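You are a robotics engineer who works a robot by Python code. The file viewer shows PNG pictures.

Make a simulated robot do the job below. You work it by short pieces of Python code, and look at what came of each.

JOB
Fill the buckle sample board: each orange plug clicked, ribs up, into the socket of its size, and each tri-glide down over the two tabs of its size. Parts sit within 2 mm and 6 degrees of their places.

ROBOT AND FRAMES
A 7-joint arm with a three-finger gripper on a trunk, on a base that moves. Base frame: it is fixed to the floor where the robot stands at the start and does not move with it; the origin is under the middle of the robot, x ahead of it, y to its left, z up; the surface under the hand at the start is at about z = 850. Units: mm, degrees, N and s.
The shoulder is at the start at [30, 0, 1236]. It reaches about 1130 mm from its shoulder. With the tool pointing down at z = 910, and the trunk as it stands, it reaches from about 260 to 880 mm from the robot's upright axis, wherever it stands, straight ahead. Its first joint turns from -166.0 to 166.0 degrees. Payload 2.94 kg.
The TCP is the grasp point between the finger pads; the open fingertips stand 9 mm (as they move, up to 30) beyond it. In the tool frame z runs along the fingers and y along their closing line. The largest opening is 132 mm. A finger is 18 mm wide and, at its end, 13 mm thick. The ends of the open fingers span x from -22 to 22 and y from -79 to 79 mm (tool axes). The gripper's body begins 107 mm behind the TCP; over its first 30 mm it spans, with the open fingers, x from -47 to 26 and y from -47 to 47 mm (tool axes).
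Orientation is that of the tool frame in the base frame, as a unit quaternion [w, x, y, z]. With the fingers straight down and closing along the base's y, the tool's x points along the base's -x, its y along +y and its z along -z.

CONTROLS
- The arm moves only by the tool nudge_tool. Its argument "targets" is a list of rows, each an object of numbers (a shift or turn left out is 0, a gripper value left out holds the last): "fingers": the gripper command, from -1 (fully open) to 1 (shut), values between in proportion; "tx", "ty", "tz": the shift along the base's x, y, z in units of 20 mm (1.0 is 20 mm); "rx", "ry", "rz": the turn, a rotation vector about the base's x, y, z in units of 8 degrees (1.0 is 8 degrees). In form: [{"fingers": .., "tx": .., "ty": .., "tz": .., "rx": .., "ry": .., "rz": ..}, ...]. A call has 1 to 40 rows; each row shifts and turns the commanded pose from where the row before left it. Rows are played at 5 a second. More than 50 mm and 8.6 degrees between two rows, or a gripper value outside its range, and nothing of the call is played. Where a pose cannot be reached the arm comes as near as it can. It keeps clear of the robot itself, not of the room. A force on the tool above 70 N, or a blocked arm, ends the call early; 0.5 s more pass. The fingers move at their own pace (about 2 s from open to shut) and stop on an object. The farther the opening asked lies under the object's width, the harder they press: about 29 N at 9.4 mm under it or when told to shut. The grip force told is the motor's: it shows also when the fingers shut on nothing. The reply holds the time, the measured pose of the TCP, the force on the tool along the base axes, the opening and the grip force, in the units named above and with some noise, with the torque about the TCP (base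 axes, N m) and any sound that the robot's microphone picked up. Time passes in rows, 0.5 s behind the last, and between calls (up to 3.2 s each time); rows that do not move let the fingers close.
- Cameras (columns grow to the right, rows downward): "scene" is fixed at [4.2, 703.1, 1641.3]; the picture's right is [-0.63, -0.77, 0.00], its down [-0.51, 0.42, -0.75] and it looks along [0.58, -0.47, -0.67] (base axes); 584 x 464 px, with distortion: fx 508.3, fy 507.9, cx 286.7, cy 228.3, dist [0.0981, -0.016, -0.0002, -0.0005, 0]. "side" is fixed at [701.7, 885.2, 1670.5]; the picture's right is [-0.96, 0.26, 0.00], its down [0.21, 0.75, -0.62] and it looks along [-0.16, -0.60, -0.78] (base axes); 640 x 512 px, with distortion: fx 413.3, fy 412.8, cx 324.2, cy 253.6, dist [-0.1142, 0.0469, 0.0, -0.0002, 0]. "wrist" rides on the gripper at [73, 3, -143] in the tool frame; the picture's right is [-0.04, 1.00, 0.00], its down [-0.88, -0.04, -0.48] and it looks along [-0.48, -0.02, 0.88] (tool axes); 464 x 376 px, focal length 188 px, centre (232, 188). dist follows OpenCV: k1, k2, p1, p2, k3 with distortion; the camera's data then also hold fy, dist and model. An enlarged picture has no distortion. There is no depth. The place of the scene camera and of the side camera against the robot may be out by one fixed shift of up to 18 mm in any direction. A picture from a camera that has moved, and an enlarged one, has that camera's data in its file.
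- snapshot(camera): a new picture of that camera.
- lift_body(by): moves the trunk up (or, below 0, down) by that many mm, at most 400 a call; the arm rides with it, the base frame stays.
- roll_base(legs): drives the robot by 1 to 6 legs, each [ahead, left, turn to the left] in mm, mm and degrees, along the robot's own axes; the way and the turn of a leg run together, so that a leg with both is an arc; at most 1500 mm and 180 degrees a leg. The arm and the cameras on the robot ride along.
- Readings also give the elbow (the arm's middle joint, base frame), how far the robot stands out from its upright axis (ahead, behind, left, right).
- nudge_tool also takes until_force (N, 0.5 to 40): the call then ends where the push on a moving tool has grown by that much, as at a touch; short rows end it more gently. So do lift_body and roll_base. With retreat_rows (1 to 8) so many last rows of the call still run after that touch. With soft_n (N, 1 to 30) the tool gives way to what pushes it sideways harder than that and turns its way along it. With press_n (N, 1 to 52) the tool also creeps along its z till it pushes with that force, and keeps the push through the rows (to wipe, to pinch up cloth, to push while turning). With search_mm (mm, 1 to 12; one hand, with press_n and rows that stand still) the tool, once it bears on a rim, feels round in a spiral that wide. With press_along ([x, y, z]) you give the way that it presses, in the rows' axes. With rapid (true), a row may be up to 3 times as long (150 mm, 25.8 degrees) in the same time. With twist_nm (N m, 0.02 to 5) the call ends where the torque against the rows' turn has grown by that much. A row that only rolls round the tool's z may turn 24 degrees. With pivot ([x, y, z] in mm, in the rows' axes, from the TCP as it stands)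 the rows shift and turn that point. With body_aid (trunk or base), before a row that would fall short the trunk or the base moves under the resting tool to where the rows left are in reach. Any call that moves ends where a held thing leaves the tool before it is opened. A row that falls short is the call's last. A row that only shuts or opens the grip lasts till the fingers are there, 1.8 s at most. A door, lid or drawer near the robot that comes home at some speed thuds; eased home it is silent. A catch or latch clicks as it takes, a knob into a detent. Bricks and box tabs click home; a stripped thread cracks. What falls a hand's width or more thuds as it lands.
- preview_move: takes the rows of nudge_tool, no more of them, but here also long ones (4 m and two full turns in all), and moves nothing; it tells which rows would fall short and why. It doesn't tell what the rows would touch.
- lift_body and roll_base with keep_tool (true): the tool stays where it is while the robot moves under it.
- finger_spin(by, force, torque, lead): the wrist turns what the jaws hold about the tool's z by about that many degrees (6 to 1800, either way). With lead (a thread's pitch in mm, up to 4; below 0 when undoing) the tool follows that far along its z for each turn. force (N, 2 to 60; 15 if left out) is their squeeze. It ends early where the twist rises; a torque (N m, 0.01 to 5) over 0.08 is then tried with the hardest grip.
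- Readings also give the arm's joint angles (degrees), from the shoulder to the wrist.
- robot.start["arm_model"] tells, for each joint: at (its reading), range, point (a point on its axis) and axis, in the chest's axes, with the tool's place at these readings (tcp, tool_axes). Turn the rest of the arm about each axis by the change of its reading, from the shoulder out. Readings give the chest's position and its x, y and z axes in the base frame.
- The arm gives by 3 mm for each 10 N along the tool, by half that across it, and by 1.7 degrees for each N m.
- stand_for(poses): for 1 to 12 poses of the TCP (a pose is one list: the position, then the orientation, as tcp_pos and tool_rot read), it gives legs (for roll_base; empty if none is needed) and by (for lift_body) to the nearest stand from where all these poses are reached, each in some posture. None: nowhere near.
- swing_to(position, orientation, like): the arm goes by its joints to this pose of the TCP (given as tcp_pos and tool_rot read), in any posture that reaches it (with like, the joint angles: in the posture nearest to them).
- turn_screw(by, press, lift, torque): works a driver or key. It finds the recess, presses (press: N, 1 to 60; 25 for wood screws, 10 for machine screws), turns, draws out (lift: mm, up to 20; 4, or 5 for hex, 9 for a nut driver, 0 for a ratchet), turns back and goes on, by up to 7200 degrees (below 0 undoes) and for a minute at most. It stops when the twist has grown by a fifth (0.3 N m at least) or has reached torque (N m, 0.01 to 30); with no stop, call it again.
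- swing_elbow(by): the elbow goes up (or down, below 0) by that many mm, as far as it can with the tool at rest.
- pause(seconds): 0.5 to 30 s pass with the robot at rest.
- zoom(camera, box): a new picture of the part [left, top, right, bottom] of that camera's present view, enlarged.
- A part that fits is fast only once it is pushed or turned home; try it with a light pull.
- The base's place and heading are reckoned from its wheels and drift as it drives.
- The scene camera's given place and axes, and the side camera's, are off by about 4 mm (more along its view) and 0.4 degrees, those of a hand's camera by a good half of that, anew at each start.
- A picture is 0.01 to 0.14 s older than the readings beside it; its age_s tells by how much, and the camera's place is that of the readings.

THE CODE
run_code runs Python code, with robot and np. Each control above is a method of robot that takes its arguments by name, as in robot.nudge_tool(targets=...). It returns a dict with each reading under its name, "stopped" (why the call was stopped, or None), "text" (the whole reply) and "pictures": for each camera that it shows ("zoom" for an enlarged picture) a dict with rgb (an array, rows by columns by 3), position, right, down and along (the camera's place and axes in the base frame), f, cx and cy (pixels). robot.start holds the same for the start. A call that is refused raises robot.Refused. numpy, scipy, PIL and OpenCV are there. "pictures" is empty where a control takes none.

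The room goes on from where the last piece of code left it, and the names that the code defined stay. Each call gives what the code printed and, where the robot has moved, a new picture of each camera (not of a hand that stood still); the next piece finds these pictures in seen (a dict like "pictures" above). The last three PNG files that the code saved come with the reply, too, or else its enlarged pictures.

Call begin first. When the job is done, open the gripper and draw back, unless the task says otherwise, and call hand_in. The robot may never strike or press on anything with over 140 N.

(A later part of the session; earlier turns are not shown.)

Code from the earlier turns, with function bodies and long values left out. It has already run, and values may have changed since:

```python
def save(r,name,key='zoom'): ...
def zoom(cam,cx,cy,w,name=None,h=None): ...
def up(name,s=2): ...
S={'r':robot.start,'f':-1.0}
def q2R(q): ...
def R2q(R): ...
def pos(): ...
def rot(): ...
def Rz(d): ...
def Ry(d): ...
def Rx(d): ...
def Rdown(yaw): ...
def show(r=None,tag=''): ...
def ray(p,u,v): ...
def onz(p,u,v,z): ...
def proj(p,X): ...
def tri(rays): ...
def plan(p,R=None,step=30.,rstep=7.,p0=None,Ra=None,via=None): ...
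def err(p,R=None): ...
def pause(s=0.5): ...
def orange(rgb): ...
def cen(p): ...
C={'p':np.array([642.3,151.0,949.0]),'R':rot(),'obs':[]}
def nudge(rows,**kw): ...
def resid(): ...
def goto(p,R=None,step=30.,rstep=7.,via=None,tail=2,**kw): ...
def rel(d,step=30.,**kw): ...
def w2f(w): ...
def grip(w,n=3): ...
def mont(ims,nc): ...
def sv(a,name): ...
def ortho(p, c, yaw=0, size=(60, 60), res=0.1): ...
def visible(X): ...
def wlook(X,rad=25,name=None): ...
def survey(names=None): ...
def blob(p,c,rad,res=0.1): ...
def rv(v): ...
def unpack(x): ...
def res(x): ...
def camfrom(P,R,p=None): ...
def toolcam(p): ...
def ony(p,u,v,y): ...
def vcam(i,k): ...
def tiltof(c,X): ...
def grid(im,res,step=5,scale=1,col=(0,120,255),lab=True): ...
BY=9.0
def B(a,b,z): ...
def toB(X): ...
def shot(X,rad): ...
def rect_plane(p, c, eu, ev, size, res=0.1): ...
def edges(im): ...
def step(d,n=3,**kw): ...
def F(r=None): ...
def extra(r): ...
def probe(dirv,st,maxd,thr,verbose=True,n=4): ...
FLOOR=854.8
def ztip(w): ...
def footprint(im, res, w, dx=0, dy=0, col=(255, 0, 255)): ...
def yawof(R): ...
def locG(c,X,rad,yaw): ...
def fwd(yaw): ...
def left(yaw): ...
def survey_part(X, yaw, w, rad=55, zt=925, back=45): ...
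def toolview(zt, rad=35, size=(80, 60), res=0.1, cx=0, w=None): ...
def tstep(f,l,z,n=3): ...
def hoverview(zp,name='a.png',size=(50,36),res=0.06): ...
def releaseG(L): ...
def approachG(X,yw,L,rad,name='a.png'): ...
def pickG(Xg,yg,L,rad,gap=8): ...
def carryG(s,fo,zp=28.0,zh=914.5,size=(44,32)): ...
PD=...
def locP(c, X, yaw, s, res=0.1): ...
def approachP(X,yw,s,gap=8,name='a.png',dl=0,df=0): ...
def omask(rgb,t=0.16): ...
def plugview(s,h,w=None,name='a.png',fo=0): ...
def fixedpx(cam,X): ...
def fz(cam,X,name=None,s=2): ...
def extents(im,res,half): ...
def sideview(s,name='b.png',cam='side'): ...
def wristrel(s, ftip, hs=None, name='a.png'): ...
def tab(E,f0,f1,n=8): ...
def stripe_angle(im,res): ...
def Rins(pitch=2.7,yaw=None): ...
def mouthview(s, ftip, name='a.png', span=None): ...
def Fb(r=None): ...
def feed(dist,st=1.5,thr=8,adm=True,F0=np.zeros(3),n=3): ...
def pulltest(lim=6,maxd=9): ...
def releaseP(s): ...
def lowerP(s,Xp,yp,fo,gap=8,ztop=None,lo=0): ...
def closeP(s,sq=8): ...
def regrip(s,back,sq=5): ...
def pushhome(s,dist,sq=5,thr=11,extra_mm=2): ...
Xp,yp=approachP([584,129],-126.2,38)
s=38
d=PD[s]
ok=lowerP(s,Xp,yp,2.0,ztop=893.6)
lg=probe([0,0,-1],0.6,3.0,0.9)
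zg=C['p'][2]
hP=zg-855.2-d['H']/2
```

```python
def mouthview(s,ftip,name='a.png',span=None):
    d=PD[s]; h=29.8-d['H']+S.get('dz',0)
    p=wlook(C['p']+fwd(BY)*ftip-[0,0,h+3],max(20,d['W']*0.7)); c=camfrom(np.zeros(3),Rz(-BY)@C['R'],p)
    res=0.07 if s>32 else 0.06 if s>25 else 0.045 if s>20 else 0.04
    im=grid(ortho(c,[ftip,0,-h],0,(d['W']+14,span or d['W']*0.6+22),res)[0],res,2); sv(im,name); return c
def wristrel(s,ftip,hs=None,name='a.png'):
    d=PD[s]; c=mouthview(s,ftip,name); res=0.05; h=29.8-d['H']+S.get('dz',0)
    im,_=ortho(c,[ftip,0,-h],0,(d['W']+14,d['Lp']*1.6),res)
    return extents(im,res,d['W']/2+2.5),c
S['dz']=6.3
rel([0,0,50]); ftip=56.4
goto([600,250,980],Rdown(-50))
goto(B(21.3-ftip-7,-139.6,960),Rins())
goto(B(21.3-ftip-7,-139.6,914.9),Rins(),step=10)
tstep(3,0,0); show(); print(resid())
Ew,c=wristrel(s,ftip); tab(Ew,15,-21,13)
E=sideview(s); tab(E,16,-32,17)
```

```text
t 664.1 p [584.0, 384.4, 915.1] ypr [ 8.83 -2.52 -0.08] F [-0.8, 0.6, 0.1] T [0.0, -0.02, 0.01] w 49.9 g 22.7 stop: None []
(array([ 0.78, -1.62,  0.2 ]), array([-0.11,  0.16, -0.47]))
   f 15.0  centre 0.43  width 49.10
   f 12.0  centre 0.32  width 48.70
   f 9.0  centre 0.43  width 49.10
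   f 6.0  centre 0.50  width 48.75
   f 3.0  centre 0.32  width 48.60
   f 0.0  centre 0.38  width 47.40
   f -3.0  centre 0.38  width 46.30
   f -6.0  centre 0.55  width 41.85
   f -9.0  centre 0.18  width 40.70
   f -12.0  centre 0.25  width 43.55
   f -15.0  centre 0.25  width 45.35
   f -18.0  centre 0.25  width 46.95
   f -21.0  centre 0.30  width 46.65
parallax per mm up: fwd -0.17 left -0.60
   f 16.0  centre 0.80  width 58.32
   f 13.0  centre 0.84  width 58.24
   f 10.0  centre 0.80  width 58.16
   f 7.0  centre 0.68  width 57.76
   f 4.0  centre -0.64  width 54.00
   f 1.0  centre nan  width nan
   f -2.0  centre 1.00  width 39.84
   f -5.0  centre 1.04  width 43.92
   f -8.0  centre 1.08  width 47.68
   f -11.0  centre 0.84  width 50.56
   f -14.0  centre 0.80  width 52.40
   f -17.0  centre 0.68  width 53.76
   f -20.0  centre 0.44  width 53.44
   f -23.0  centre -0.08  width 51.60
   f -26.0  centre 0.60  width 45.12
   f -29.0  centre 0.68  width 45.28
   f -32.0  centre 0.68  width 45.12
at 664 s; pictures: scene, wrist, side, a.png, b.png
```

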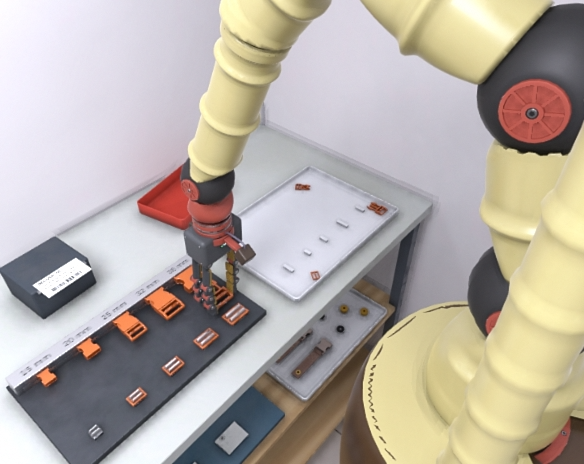

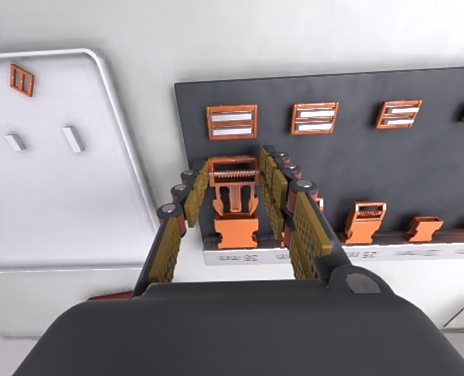

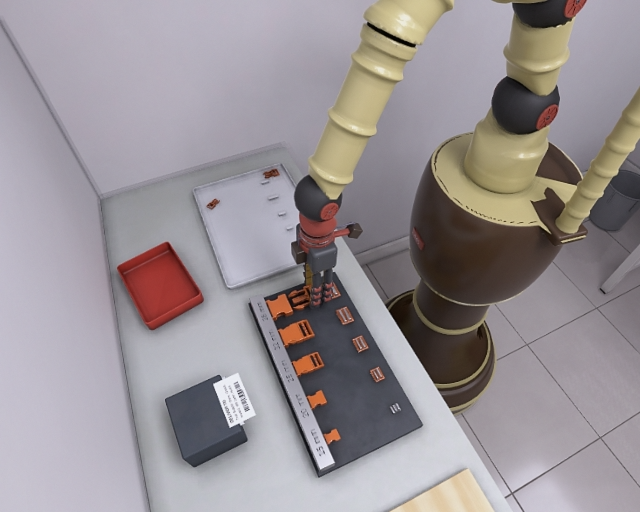

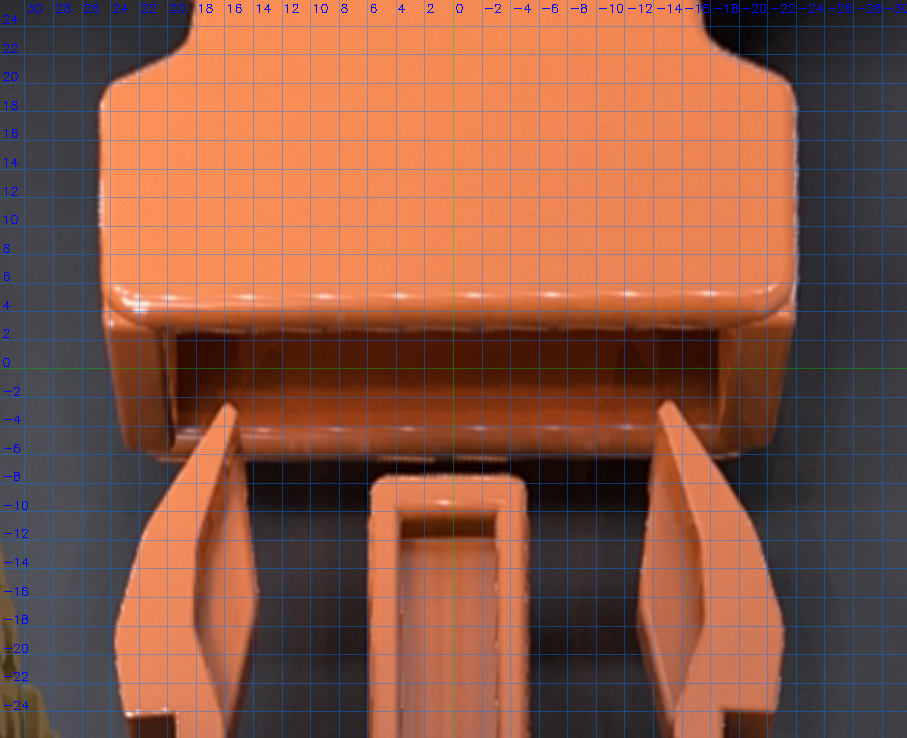

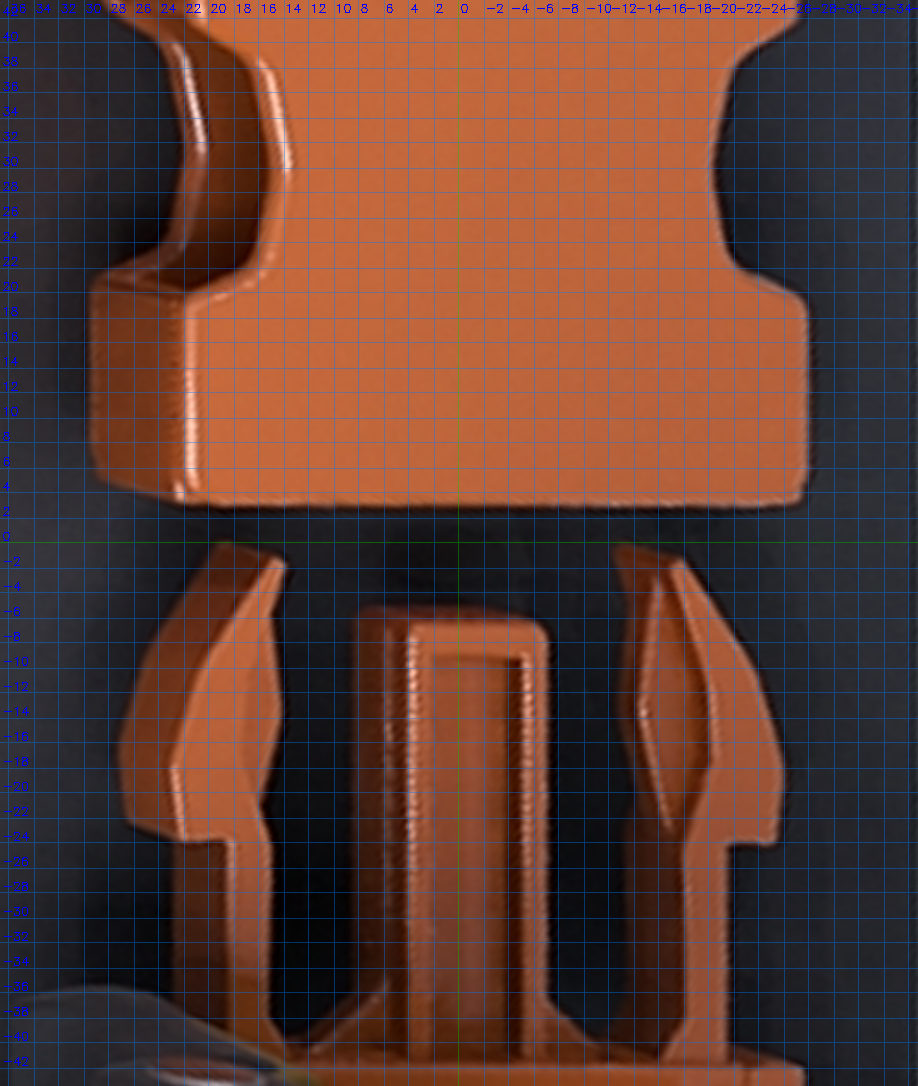

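```python
ok=feed(12,1.5,3.5)
if ok: ok=feed(21,1.5,16)
if ok: regrip(s,8.5)
else: c=mouthview(s,35)
E=sideview(s)
```

```text
cmd [ -37.6  -139.58  914.9 ] read [ -36.38 -140.84  912.7 ] F [ 0.02 -0.13  0.05] T [-0.04  0.02  0.  ] w 49.9 []
  cmd [ -36.1  -139.58  914.9 ] read [ -35.24 -141.33  913.2 ] F [ 0.27 -0.16 -0.02] T [-0.05 -0.02 -0.02] w 49.9 []
  cmd [ -34.6  -139.58  914.9 ] read [ -34.72 -140.6   913.5 ] F [ 0.38 -0.18 -0.24] T [0. 0. 0.] w 49.9 []
  cmd [ -33.1  -139.58  914.9 ] read [ -31.62 -140.18  912.5 ] F [ 0.4  -0.16 -0.43] T [0.03 0.06 0.  ] w 49.9 []
  cmd [ -31.6  -139.58  914.9 ] read [ -30.63 -140.34  913.7 ] F [-0.04  0.02 -0.98] T [ 0.04  0.06 -0.01] w 49.9 []
  cmd [ -30.1  -139.58  914.75] read [ -30.17 -140.    914.5 ] F [-0.08 -0.22 -0.91] T [ 0.03  0.09 -0.06] w 49.9 []
  cmd [ -28.6  -139.58  914.62] read [ -27.92 -139.85  913.1 ] F [ 0.23 -0.14 -1.14] T [ 0.01  0.06 -0.02] w 49.9 []
  cmd [ -27.1  -139.58  914.45] read [ -25.59 -139.82  913.3 ] F [-0.16 -0.34 -0.65] T [-0.    0.05  0.  ] w 49.9 []
  cmd [ -25.6  -139.58  914.45] read [ -26.46 -140.19  913.6 ] F [-2.02 -0.54  0.09] T [ 0.    0.09 -0.02] w 49.9 []
  cmd [ -24.1  -139.58  914.45] read [ -24.59 -141.19  912.7 ] F [-2.38 -0.15  0.7 ] T [0.01 0.02 0.01] w 49.9 []
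  cmd [ -22.6  -139.58  914.45] read [ -23.07 -139.91  912.8 ] F [-3.16 -0.17  0.52] T [0.   0.13 0.01] w 49.9 []
  cmd [ -21.1  -139.58  914.45] read [ -22.03 -140.38  911.  ] F [-4.94 -0.07 -0.01] T [ 0.01  0.11 -0.01] w 49.9 []
  cmd [ -19.6  -139.58  914.45] read [ -20.96 -141.26  912.  ] F [-5.26  0.99  0.06] T [0.06 0.13 0.03] w 49.9 []
  cmd [ -18.1  -139.51  914.45] read [ -19.73 -140.54  913.5 ] F [-6.61  0.36  1.24] T [0.04 0.19 0.01] w 49.9 []
  cmd [ -16.6  -139.51  914.63] read [ -19.71 -141.05  913.5 ] F [-8.66 -0.39  1.95] T [-0.    0.12  0.01] w 49.9 []
  cmd [ -15.1  -139.51  914.92] read [ -17.96 -141.53  913.1 ] F [-9.97  1.05  0.84] T [0.07 0.27 0.05] w 49.9 []
  cmd [ -13.6  -139.42  915.05] read [ -15.15 -141.07  913.6 ] F [-6.81  1.12  0.18] T [0.02 0.17 0.04] w 49.9 []
  cmd [ -12.1  -139.33  915.05] read [ -13.32 -140.34  914.1 ] F [-5.11  1.16  0.68] T [0.04 0.18 0.02] w 49.9 []
  cmd [ -10.6  -139.24  915.05] read [ -11.81 -140.38  912.3 ] F [-5.09  0.95  0.46] T [0.04 0.11 0.03] w 49.9 []
  cmd [  -9.1  -139.16  915.05] read [  -9.35 -140.87  912.9 ] F [-5.71 -0.24  0.68] T [ 0.03  0.13 -0.04] w 49.9 []
  cmd [  -7.6  -139.16  915.05] read [  -7.31 -140.79  912.7 ] F [-5.53 -1.5   0.07] T [-0.01  0.13 -0.03] w 49.9 []
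  cmd [  -6.1  -139.28  915.05] read [  -6.86 -139.85  913.9 ] F [-5.11 -0.44 -1.08] T [ 0.01  0.16 -0.01] w 49.9 []
[-2.62 -0.47 -0.69]
parallax per mm up: fwd -0.17 left -0.60
at 688 s; pictures: scene, wrist, side, a.png, b.png
```

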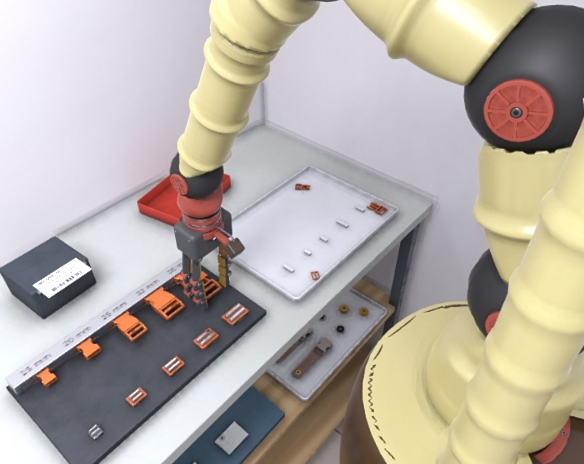

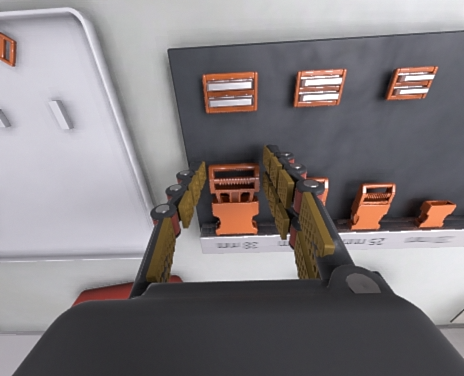

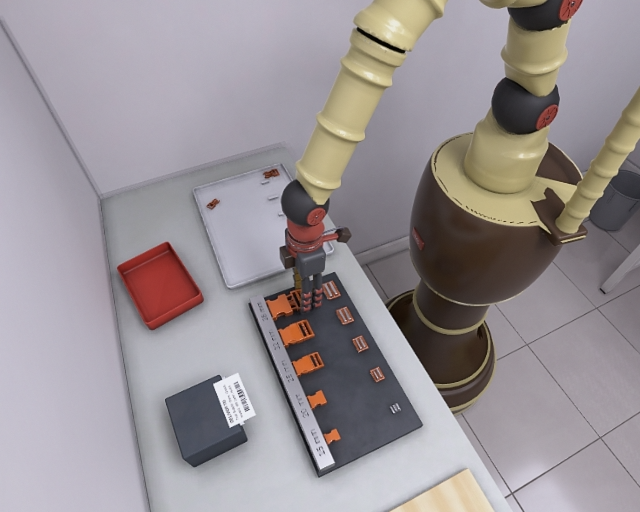

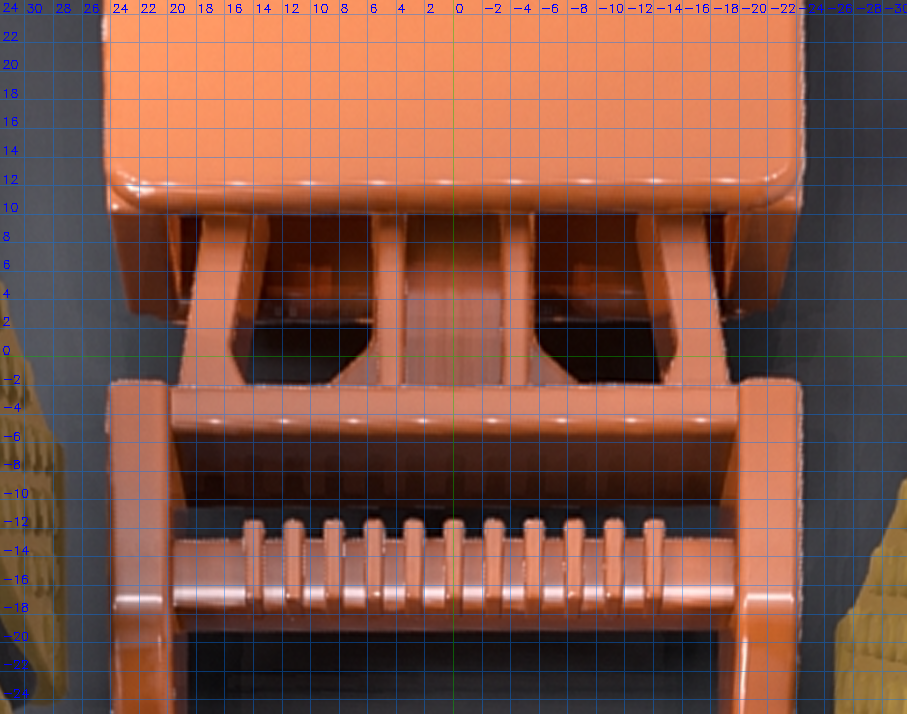

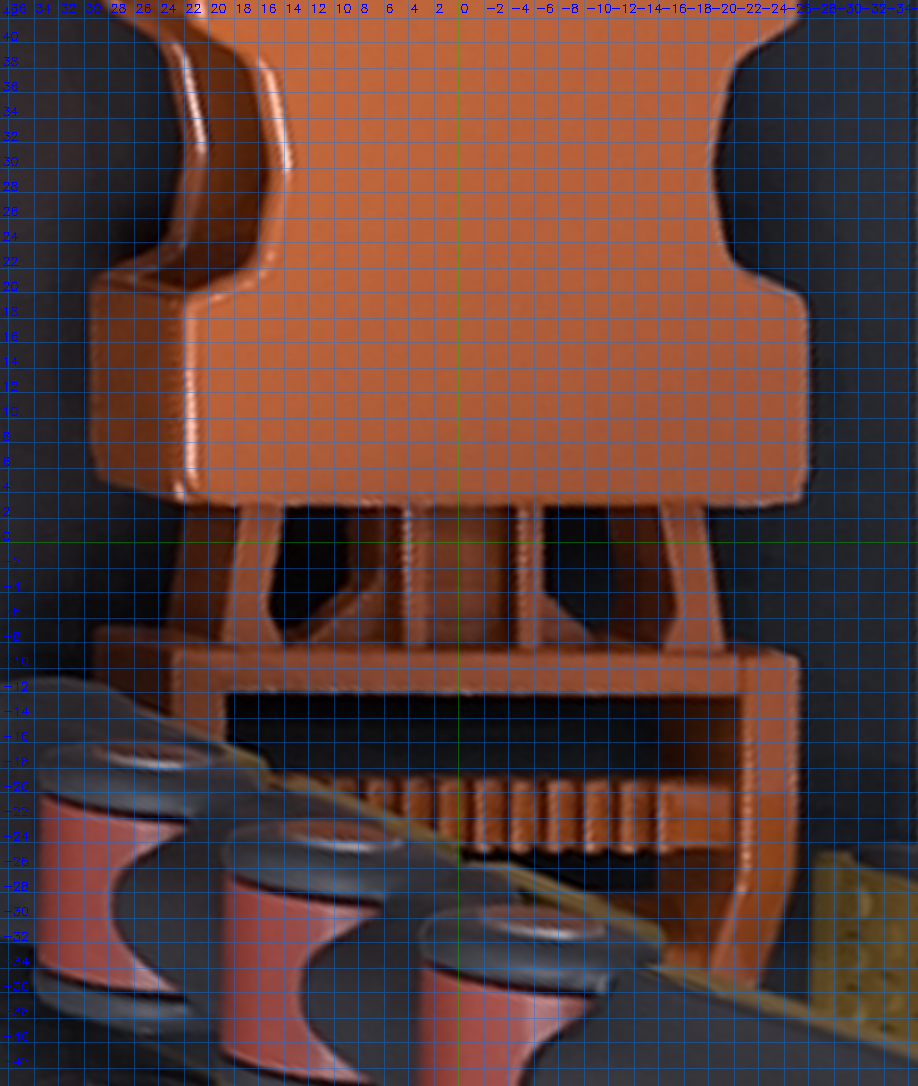

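```python
tstep(-0.3,0,-5.3); S['dz']=1.0
pushhome(s,17,sq=6,thr=12)
c=mouthview(s,28,span=56)
```

```text
t 692.5 p [605.8, 388.6, 907.5] ypr [ 8.95 -2.74 -0.21] F [-0.8, 0.0, 0.4] T [-0.01, 0.01, 0.0] w 49.6 g 18.0 stop: None []
[-0.31 -0.02  0.24]
  cmd [ -14.8  -139.33  909.75] read [ -14.51 -141.47  907.5 ] F [-3.55 -0.19  1.8 ] w 49.6 []
  cmd [ -13.8  -139.33  910.02] read [ -14.11 -141.53  907.5 ] F [-3.34 -0.33  0.11] w 49.6 []
  cmd [ -12.8  -139.33  910.02] read [ -13.65 -140.49  907.7 ] F [-3.85 -1.24 -0.03] w 49.6 []
  cmd [ -11.8  -139.43  910.02] read [ -14.01 -140.23  907.5 ] F [-5.31 -0.49  0.78] w 49.6 []
  cmd [ -10.8  -139.43  910.02] read [ -11.21 -141.08  907.6 ] F [-5.7  -0.66  0.55] w 49.6 []
  cmd [  -9.8  -139.43  910.02] read [ -11.27 -140.16  908.7 ] F [-4.34 -1.65  0.32] w 49.6 []
  cmd [  -8.8  -139.57  910.02] read [  -9.39 -140.46  907.8 ] F [-4.81 -1.93 -0.03] w 49.6 []
  cmd [  -7.8  -139.72  910.02] read [  -8.98 -139.82  907.7 ] F [-5.62 -0.84  0.43] w 49.6 []
  cmd [  -6.8  -139.79  910.02] read [  -9.13 -141.41  907.7 ] F [-5.08 -0.22  0.17] w 49.6 []
  cmd [  -5.8  -139.79  910.02] read [  -7.58 -140.54  907.4 ] F [-5.51 -0.01  0.43] w 49.6 []
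  cmd [  -4.8  -139.79  910.02] read [  -5.41 -140.89  907.3 ] F [-5.59 -0.5  -0.12] w 49.6 []
  cmd [  -3.8  -139.79  910.02] read [  -3.89 -140.93  908.9 ] F [-3.32 -1.39 -0.81] w 49.6 ['heard: snap']
  cmd [  -2.8 -139.9  909.9] read [  -3.89 -140.93  908.9 ] F [-2.46 -2.33 -0.1 ] w 49.6 []
  cmd [  -1.8  -140.08  909.9 ] read [  -3.89 -140.93  908.9 ] F [-5.38 -2.99  1.07] w 49.6 []
at 705 s; pictures: scene, wrist, side, a.png
```

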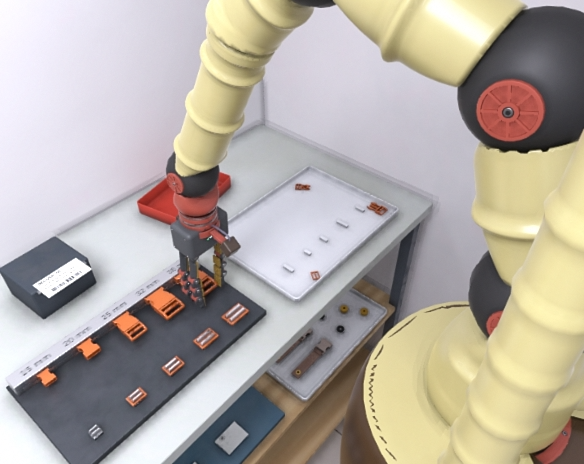

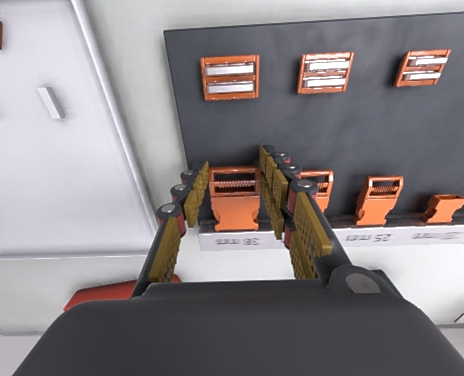

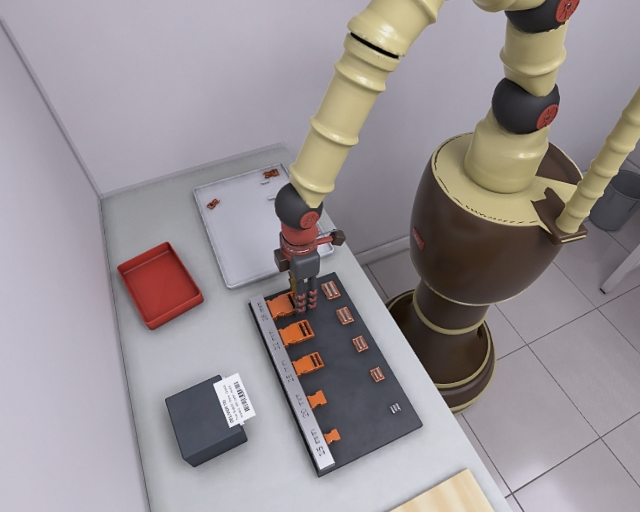

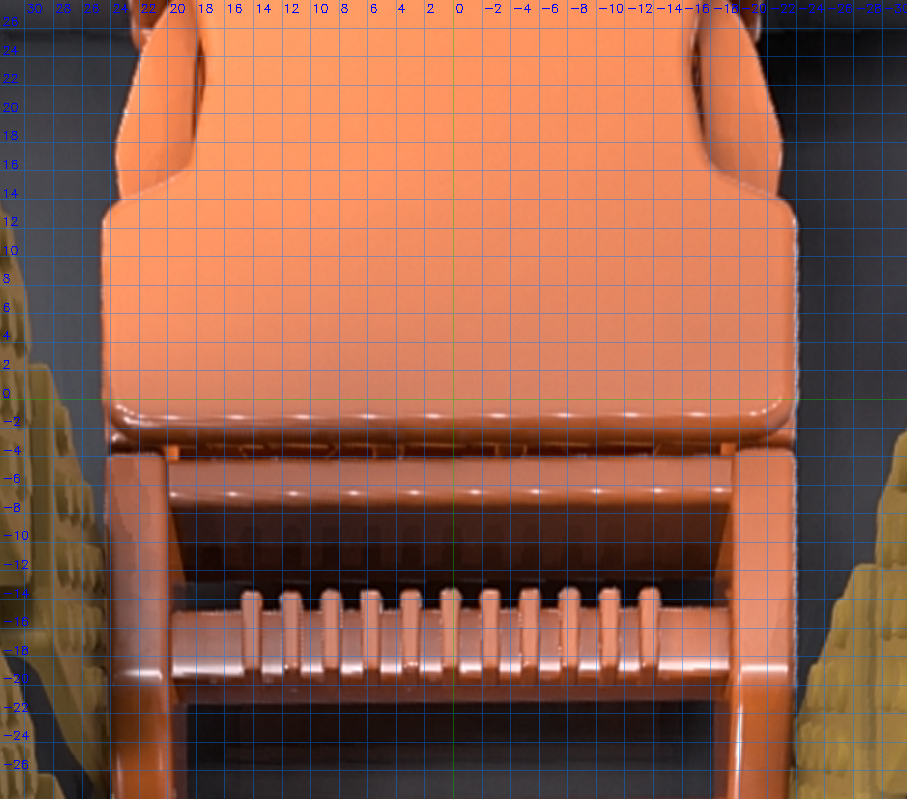

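```python
pulltest(6.5)
releaseP(38); S['dz']=0
goto([680,200,980],Rdown(-50))
Xp,yp=approachP([788.5,10.0],-135.4,15,df=-9)
im=footprint(grid(ortho(S['wide'],Xp,yp+180,(120,110),0.12)[0],0.12,5),0.12,PD[15]['W']+8,0,0); sv(im,'b.png')
```

```text
pull cmd [  -2.8  -140.08  909.9 ] read [  -3.79 -140.94  909.  ] F [-6.11 -3.2   1.48] []
  pull cmd [  -3.8  -140.08  909.9 ] read [  -3.88 -140.83  908.9 ] F [-3.18 -3.18  0.46] []
  pull cmd [  -4.8  -140.08  909.9 ] read [  -3.89 -140.93  908.9 ] F [-1.41 -1.47 -0.51] []
  pull cmd [  -5.8  -140.08  909.9 ] read [  -3.99 -140.91  908.9 ] F [ 1.82 -1.21  0.24] []
  pull cmd [  -6.8  -140.08  909.9 ] read [  -4.09 -140.89  908.9 ] F [ 4.99 -0.9   0.22] []
  pull cmd [  -7.8  -140.08  909.9 ] read [  -4.29 -140.86  908.8 ] F [ 7.09 -0.8   0.04] []
  relaxed [1.15 1.81 1.66]
[786.97  10.78 858.8 ] -135.00027308486682 [38.68 20.01  0.01] False (array([ 1.98, -1.16, -2.8 ]), array([ 0.13,  0.3 , -0.4 ]))
at 728 s; pictures: scene, wrist, side, a.png, b.png
```

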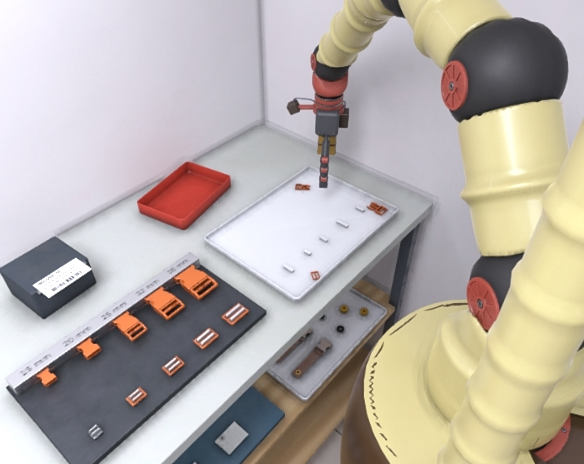

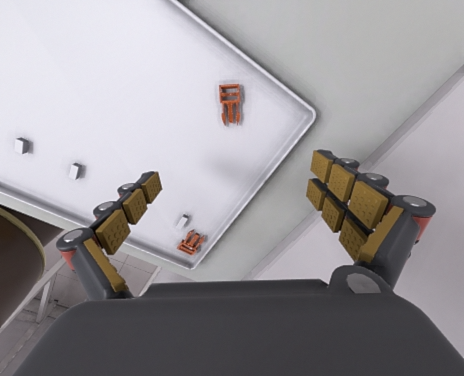

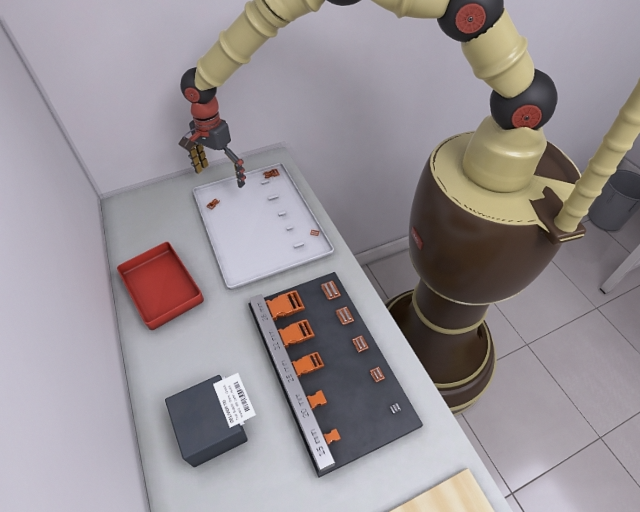

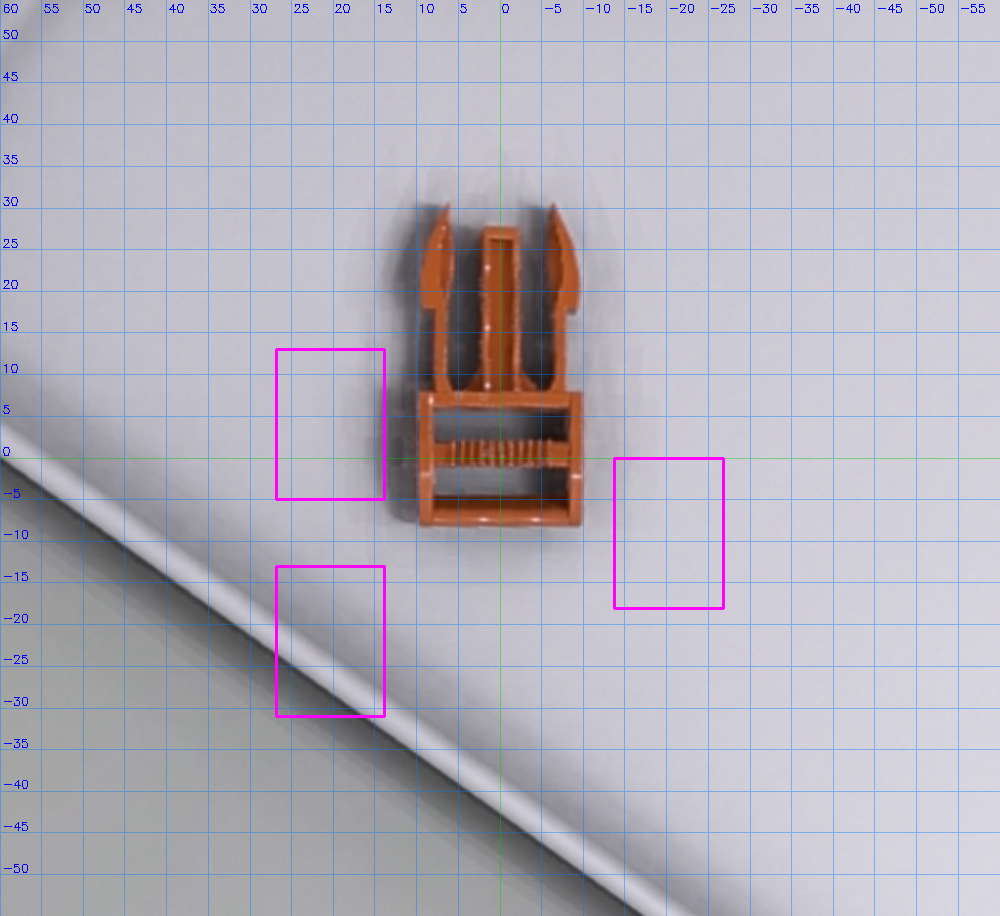

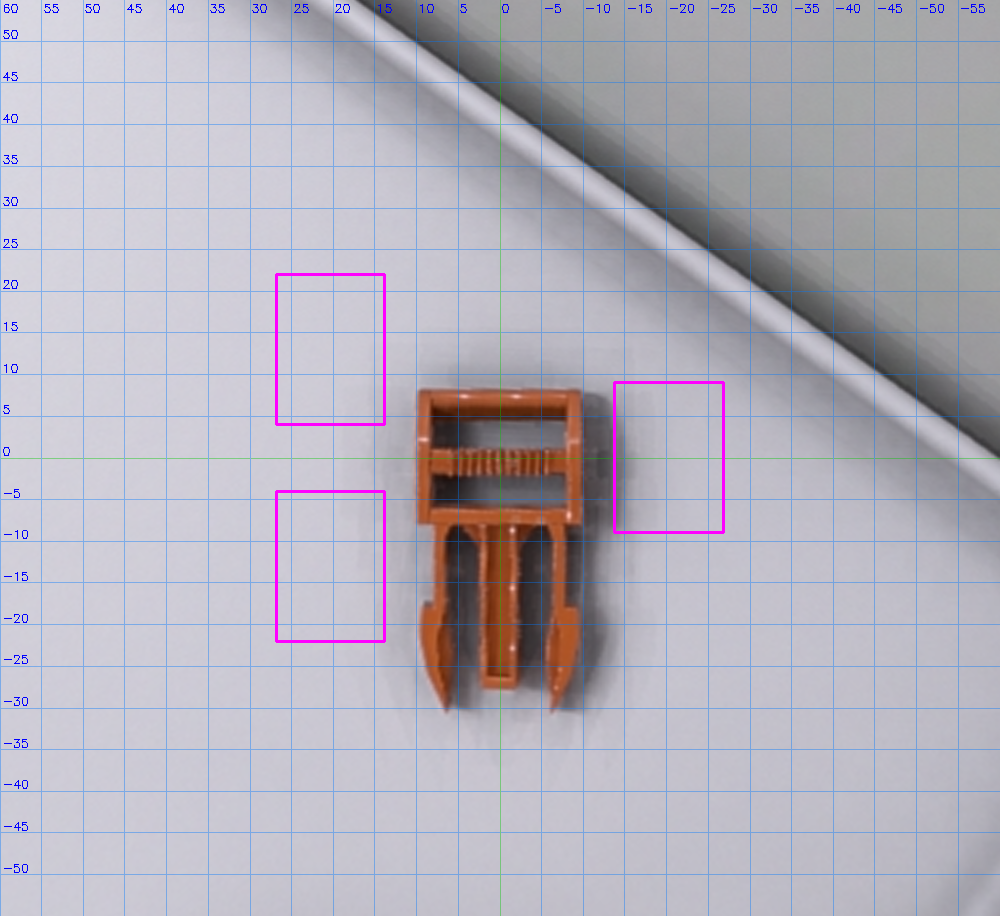

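```python
s=15; d=PD[s]; w=d['W']+8; yr=yp+180; zt=ztip(w); hc=FLOOR+d['H']/2
goto([770,20,950],Rdown(-45)); goto(np.r_[Xp[:2],925],Rdown(yr)); grip(w,3)
goto(np.r_[Xp[:2],FLOOR+zt+d['H']+8],Rdown(yr),step=8); pause(0.6)
def revview():
    h=C['p'][2]-hc; c,im,p=toolview(h,28,size=(60,70),cx=-8)
    o,y,e,cut=locP(c,[0,0,-h],180,s); sv(footprint(grid(im,0.1),0.1,w,8),'a.png'); print(o,y,e); return o
for it in range(2):
    o=revview(); assert np.abs(o[:2]).max()<4
    tstep(0.8*o[0],0.8*o[1],-2)
lg=probe([0,0,-1],1.8,9,1.2,verbose=False,n=3); print(lg[-1])
if lg[-1][2][2]<1.2: lg=probe([0,0,-1],0.7,4.2,1.0,n=3)
o=revview()
```

```text
[  0.35  -1.9  -41.2 ] 180.00066113471985 [38.3  19.9   0.05]
[  0.25  -0.4  -39.2 ] 179.9998810014804 [38.3  19.9   0.07]
(array([788.61,   9.82, 887.  ]), array([789.9,  10.4, 886.4]), array([-0.32,  0.01, -0.16]))
  cmd [788.61   9.82 886.3 ] read [790.   10.4 886.3] F [ 0.22 -0.05 -0.28] []
  cmd [788.61   9.82 885.6 ] read [790.   10.7 884.8] F [0.18 0.12 0.08] []
  cmd [788.61   9.82 884.9 ] read [789.1  10.2 884.2] F [-0.24 -0.39 -0.03] []
  cmd [788.61   9.82 884.2 ] read [789.2  10.1 884.2] F [ 0.19 -0.19  0.18] []
  cmd [788.61   9.82 883.5 ] read [789.   10.2 884.1] F [ 0.59 -0.37  2.  ] []
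[ -0.85  -0.75 -24.7 ] 180.00024273991585 [37.9  19.9   0.06]
at 751 s; pictures: scene, wrist, side, a.png
```

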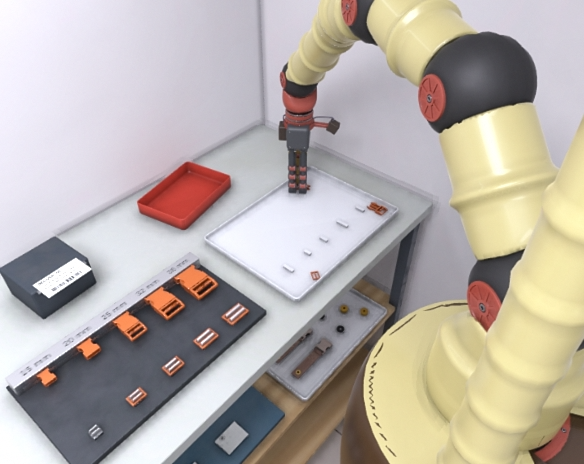

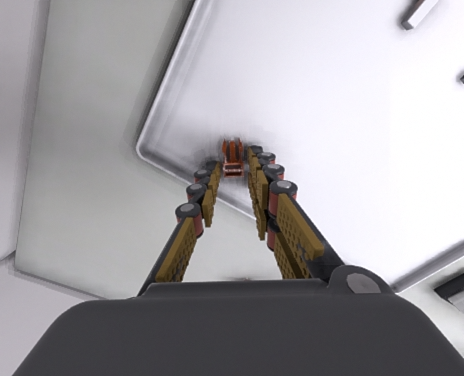

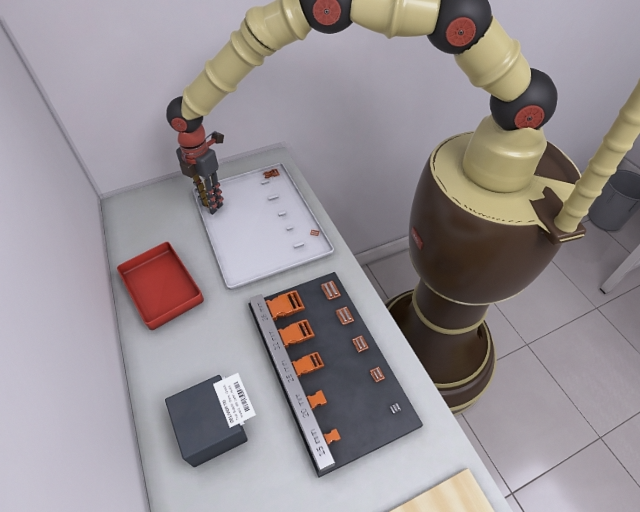

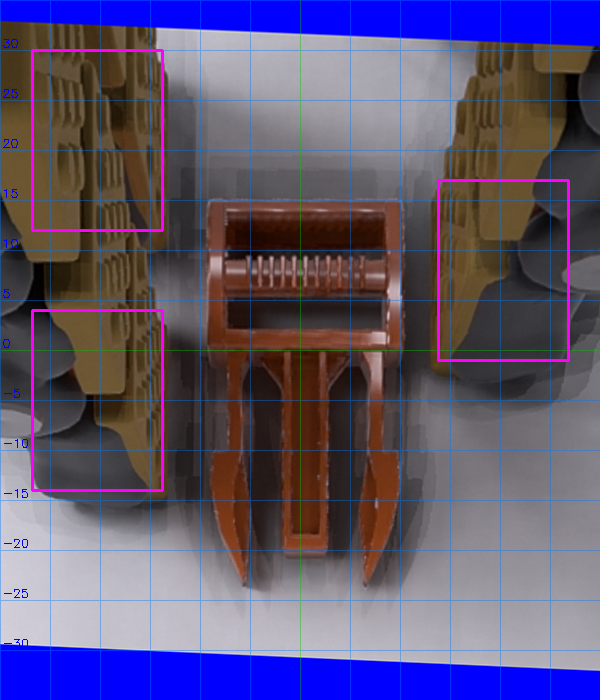

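```python
grip(d['W']+1.2,3); grip(d['W']-4,5); show()
rel([0,0,20],step=3); show()
assert S['r']['width']>18 and S['r']['grip_force']>5
goto([700,110,905],Rdown(100),step=10,rstep=5)
goto([700,110,887],Rdown(100),step=4)
lg=probe([0,0,-1],0.7,4.9,0.8,n=3)
tstep(0,0,1.0); grip(d['W']+8,4); show()
rel([0,0,25],step=5); rel([0,0,30])
goto([700,110,960],Rdown(10))
Xp,yp=approachP([700,110],-80,15,df=-9)
```

```text
t 754.6 p [788.5, 8.8, 883.5] ypr [44.67  0.    0.  ] F [0.2, 2.4, 3.6] T [0.01, 0.0, -0.01] w 20.0 g 12.7 stop: None []
 t 756.6 p [788.3, 10.0, 901.6] ypr [44.67  0.    0.  ] F [1.0, 0.0, -0.6] T [0.03, -0.01, -0.02] w 20.0 g 12.0 stop: None []
  cmd [700.  110.  886.3] read [700.3 110.2 884.9] F [-0.1   0.04  0.25] []
  cmd [700.  110.  885.6] read [701.9 109.7 884.2] F [0.09 0.17 0.14] []
  cmd [700.  110.  884.9] read [701.  110.8 884. ] F [0.04 0.05 0.43] []
  cmd [700.  110.  884.2] read [701.2 110.8 883.7] F [-0.45  0.11  1.1 ] []
 t 768.9 p [700.3, 110.0, 883.5] ypr [99.49 -0.07 -0.09] F [0.3, -0.7, -0.2] T [0.01, 0.02, -0.02] w 27.6 g 0.0 stop: None []
[700.38 109.37 858.8 ] -80.23087850213051 [38.23 19.81  0.04] False (array([ 1.71,  0.61, -0.4 ]), array([ 0.06,  0.25, -0.34]))
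at 782 s; pictures: scene, wrist, side, a.png
```

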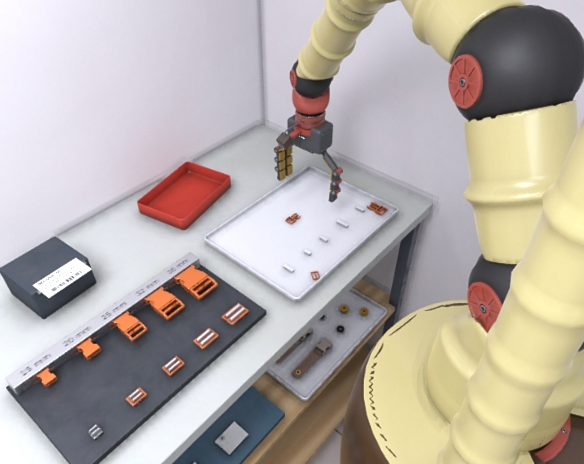

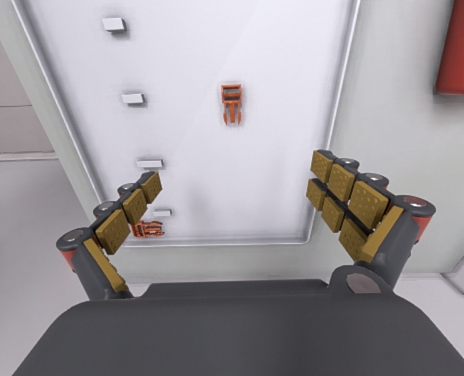

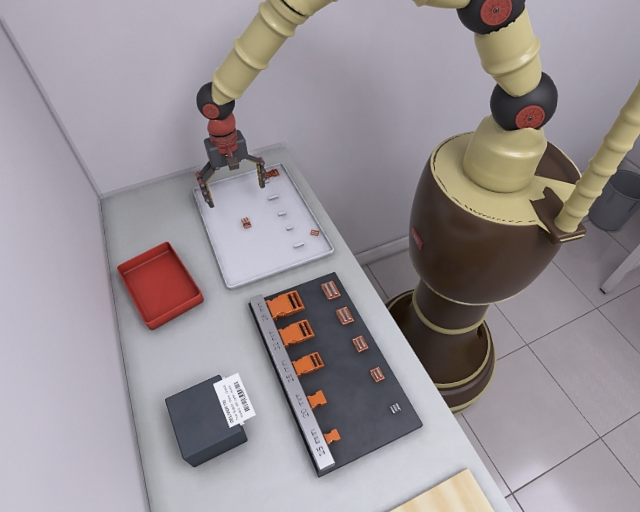

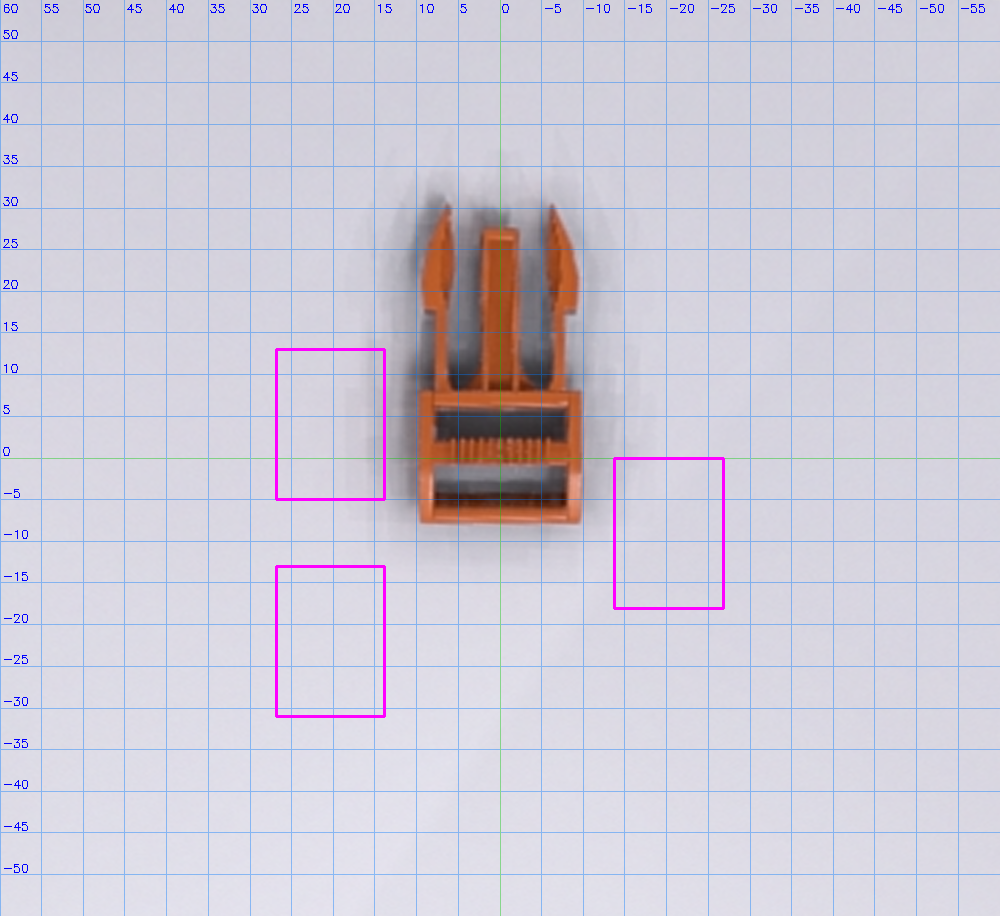

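```python
def plugview(s,h,w=None,name='a.png',fo=0):
    d=PD[s]; T=d['L']+d['Lp']
    c,im,p=toolview(h,T*0.62,cx=d['Lp']/2+fo)
    o,y,e,cut=locP(c,[fo,0,-h],0,s)
    if name:
        res=0.07; im=grid(ortho(c,[20,0,-h],0,(d['W']+30,T+26),res)[0],res,5)
        if w: footprint(im,res,w,-20)
        sv(im,name)
    return o,y,e,c
if lowerP(s,Xp,yp,9.5):
    grip(d['W']+1.5,3); show()
    grip(d['W']-5,5); show()
    rel([0,0,6],step=2); show()
    o,y,e,c=plugview(s,ztip(d['W'])-d['H']/2,name='b.png',fo=9.5)
```

```text
offset [  7.15   0.05 -39.2 ] 0.00039974302853806876 [39.1  20.1   0.01]
offset [  9.25  -0.35 -37.2 ] -0.00024146324722096324 [39.3  20.1   0.01]
  cmd [698.18 120.74 886.3 ] read [698.8 121.1 885.4] F [-0.21  0.19 -0.17] []
  cmd [698.18 120.74 885.6 ] read [698.  121.1 885.4] F [-0.26  0.22 -0.17] []
  cmd [698.18 120.74 884.9 ] read [698.7 119.7 884.7] F [-0.24  0.25  0.28] []
  cmd [698.18 120.74 884.2 ] read [699.4 121.2 884.4] F [-0.29  0.04  0.44] []
  cmd [698.18 120.74 883.5 ] read [699.7 121.2 884.3] F [-0.98 -0.33  1.76] []
offset [  9.35   0.25 -24.7 ] -0.0005703471833840013 [39.1  20.1   0.01] [698.18 120.74 883.5 ]
 t 800.5 p [699.6, 121.2, 883.9] ypr [-80.67   0.03  -0.32] F [-0.7, -0.6, 2.2] T [-0.03, 0.0, -0.01] w 20.7 g 0.1 stop: None []
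 t 802.3 p [698.0, 119.7, 882.7] ypr [-80.67   0.03  -0.32] F [-0.3, 0.7, 1.3] T [-0.04, -0.04, 0.0] w 19.9 g 12.9 stop: None []
 t 803.4 p [698.1, 120.6, 889.2] ypr [-80.67   0.11  -0.4 ] F [0.1, -0.1, 0.7] T [-0.03, 0.0, -0.02] w 19.9 g 12.9 stop: None []
at 803 s; pictures: scene, wrist, side, a.png, b.png
```

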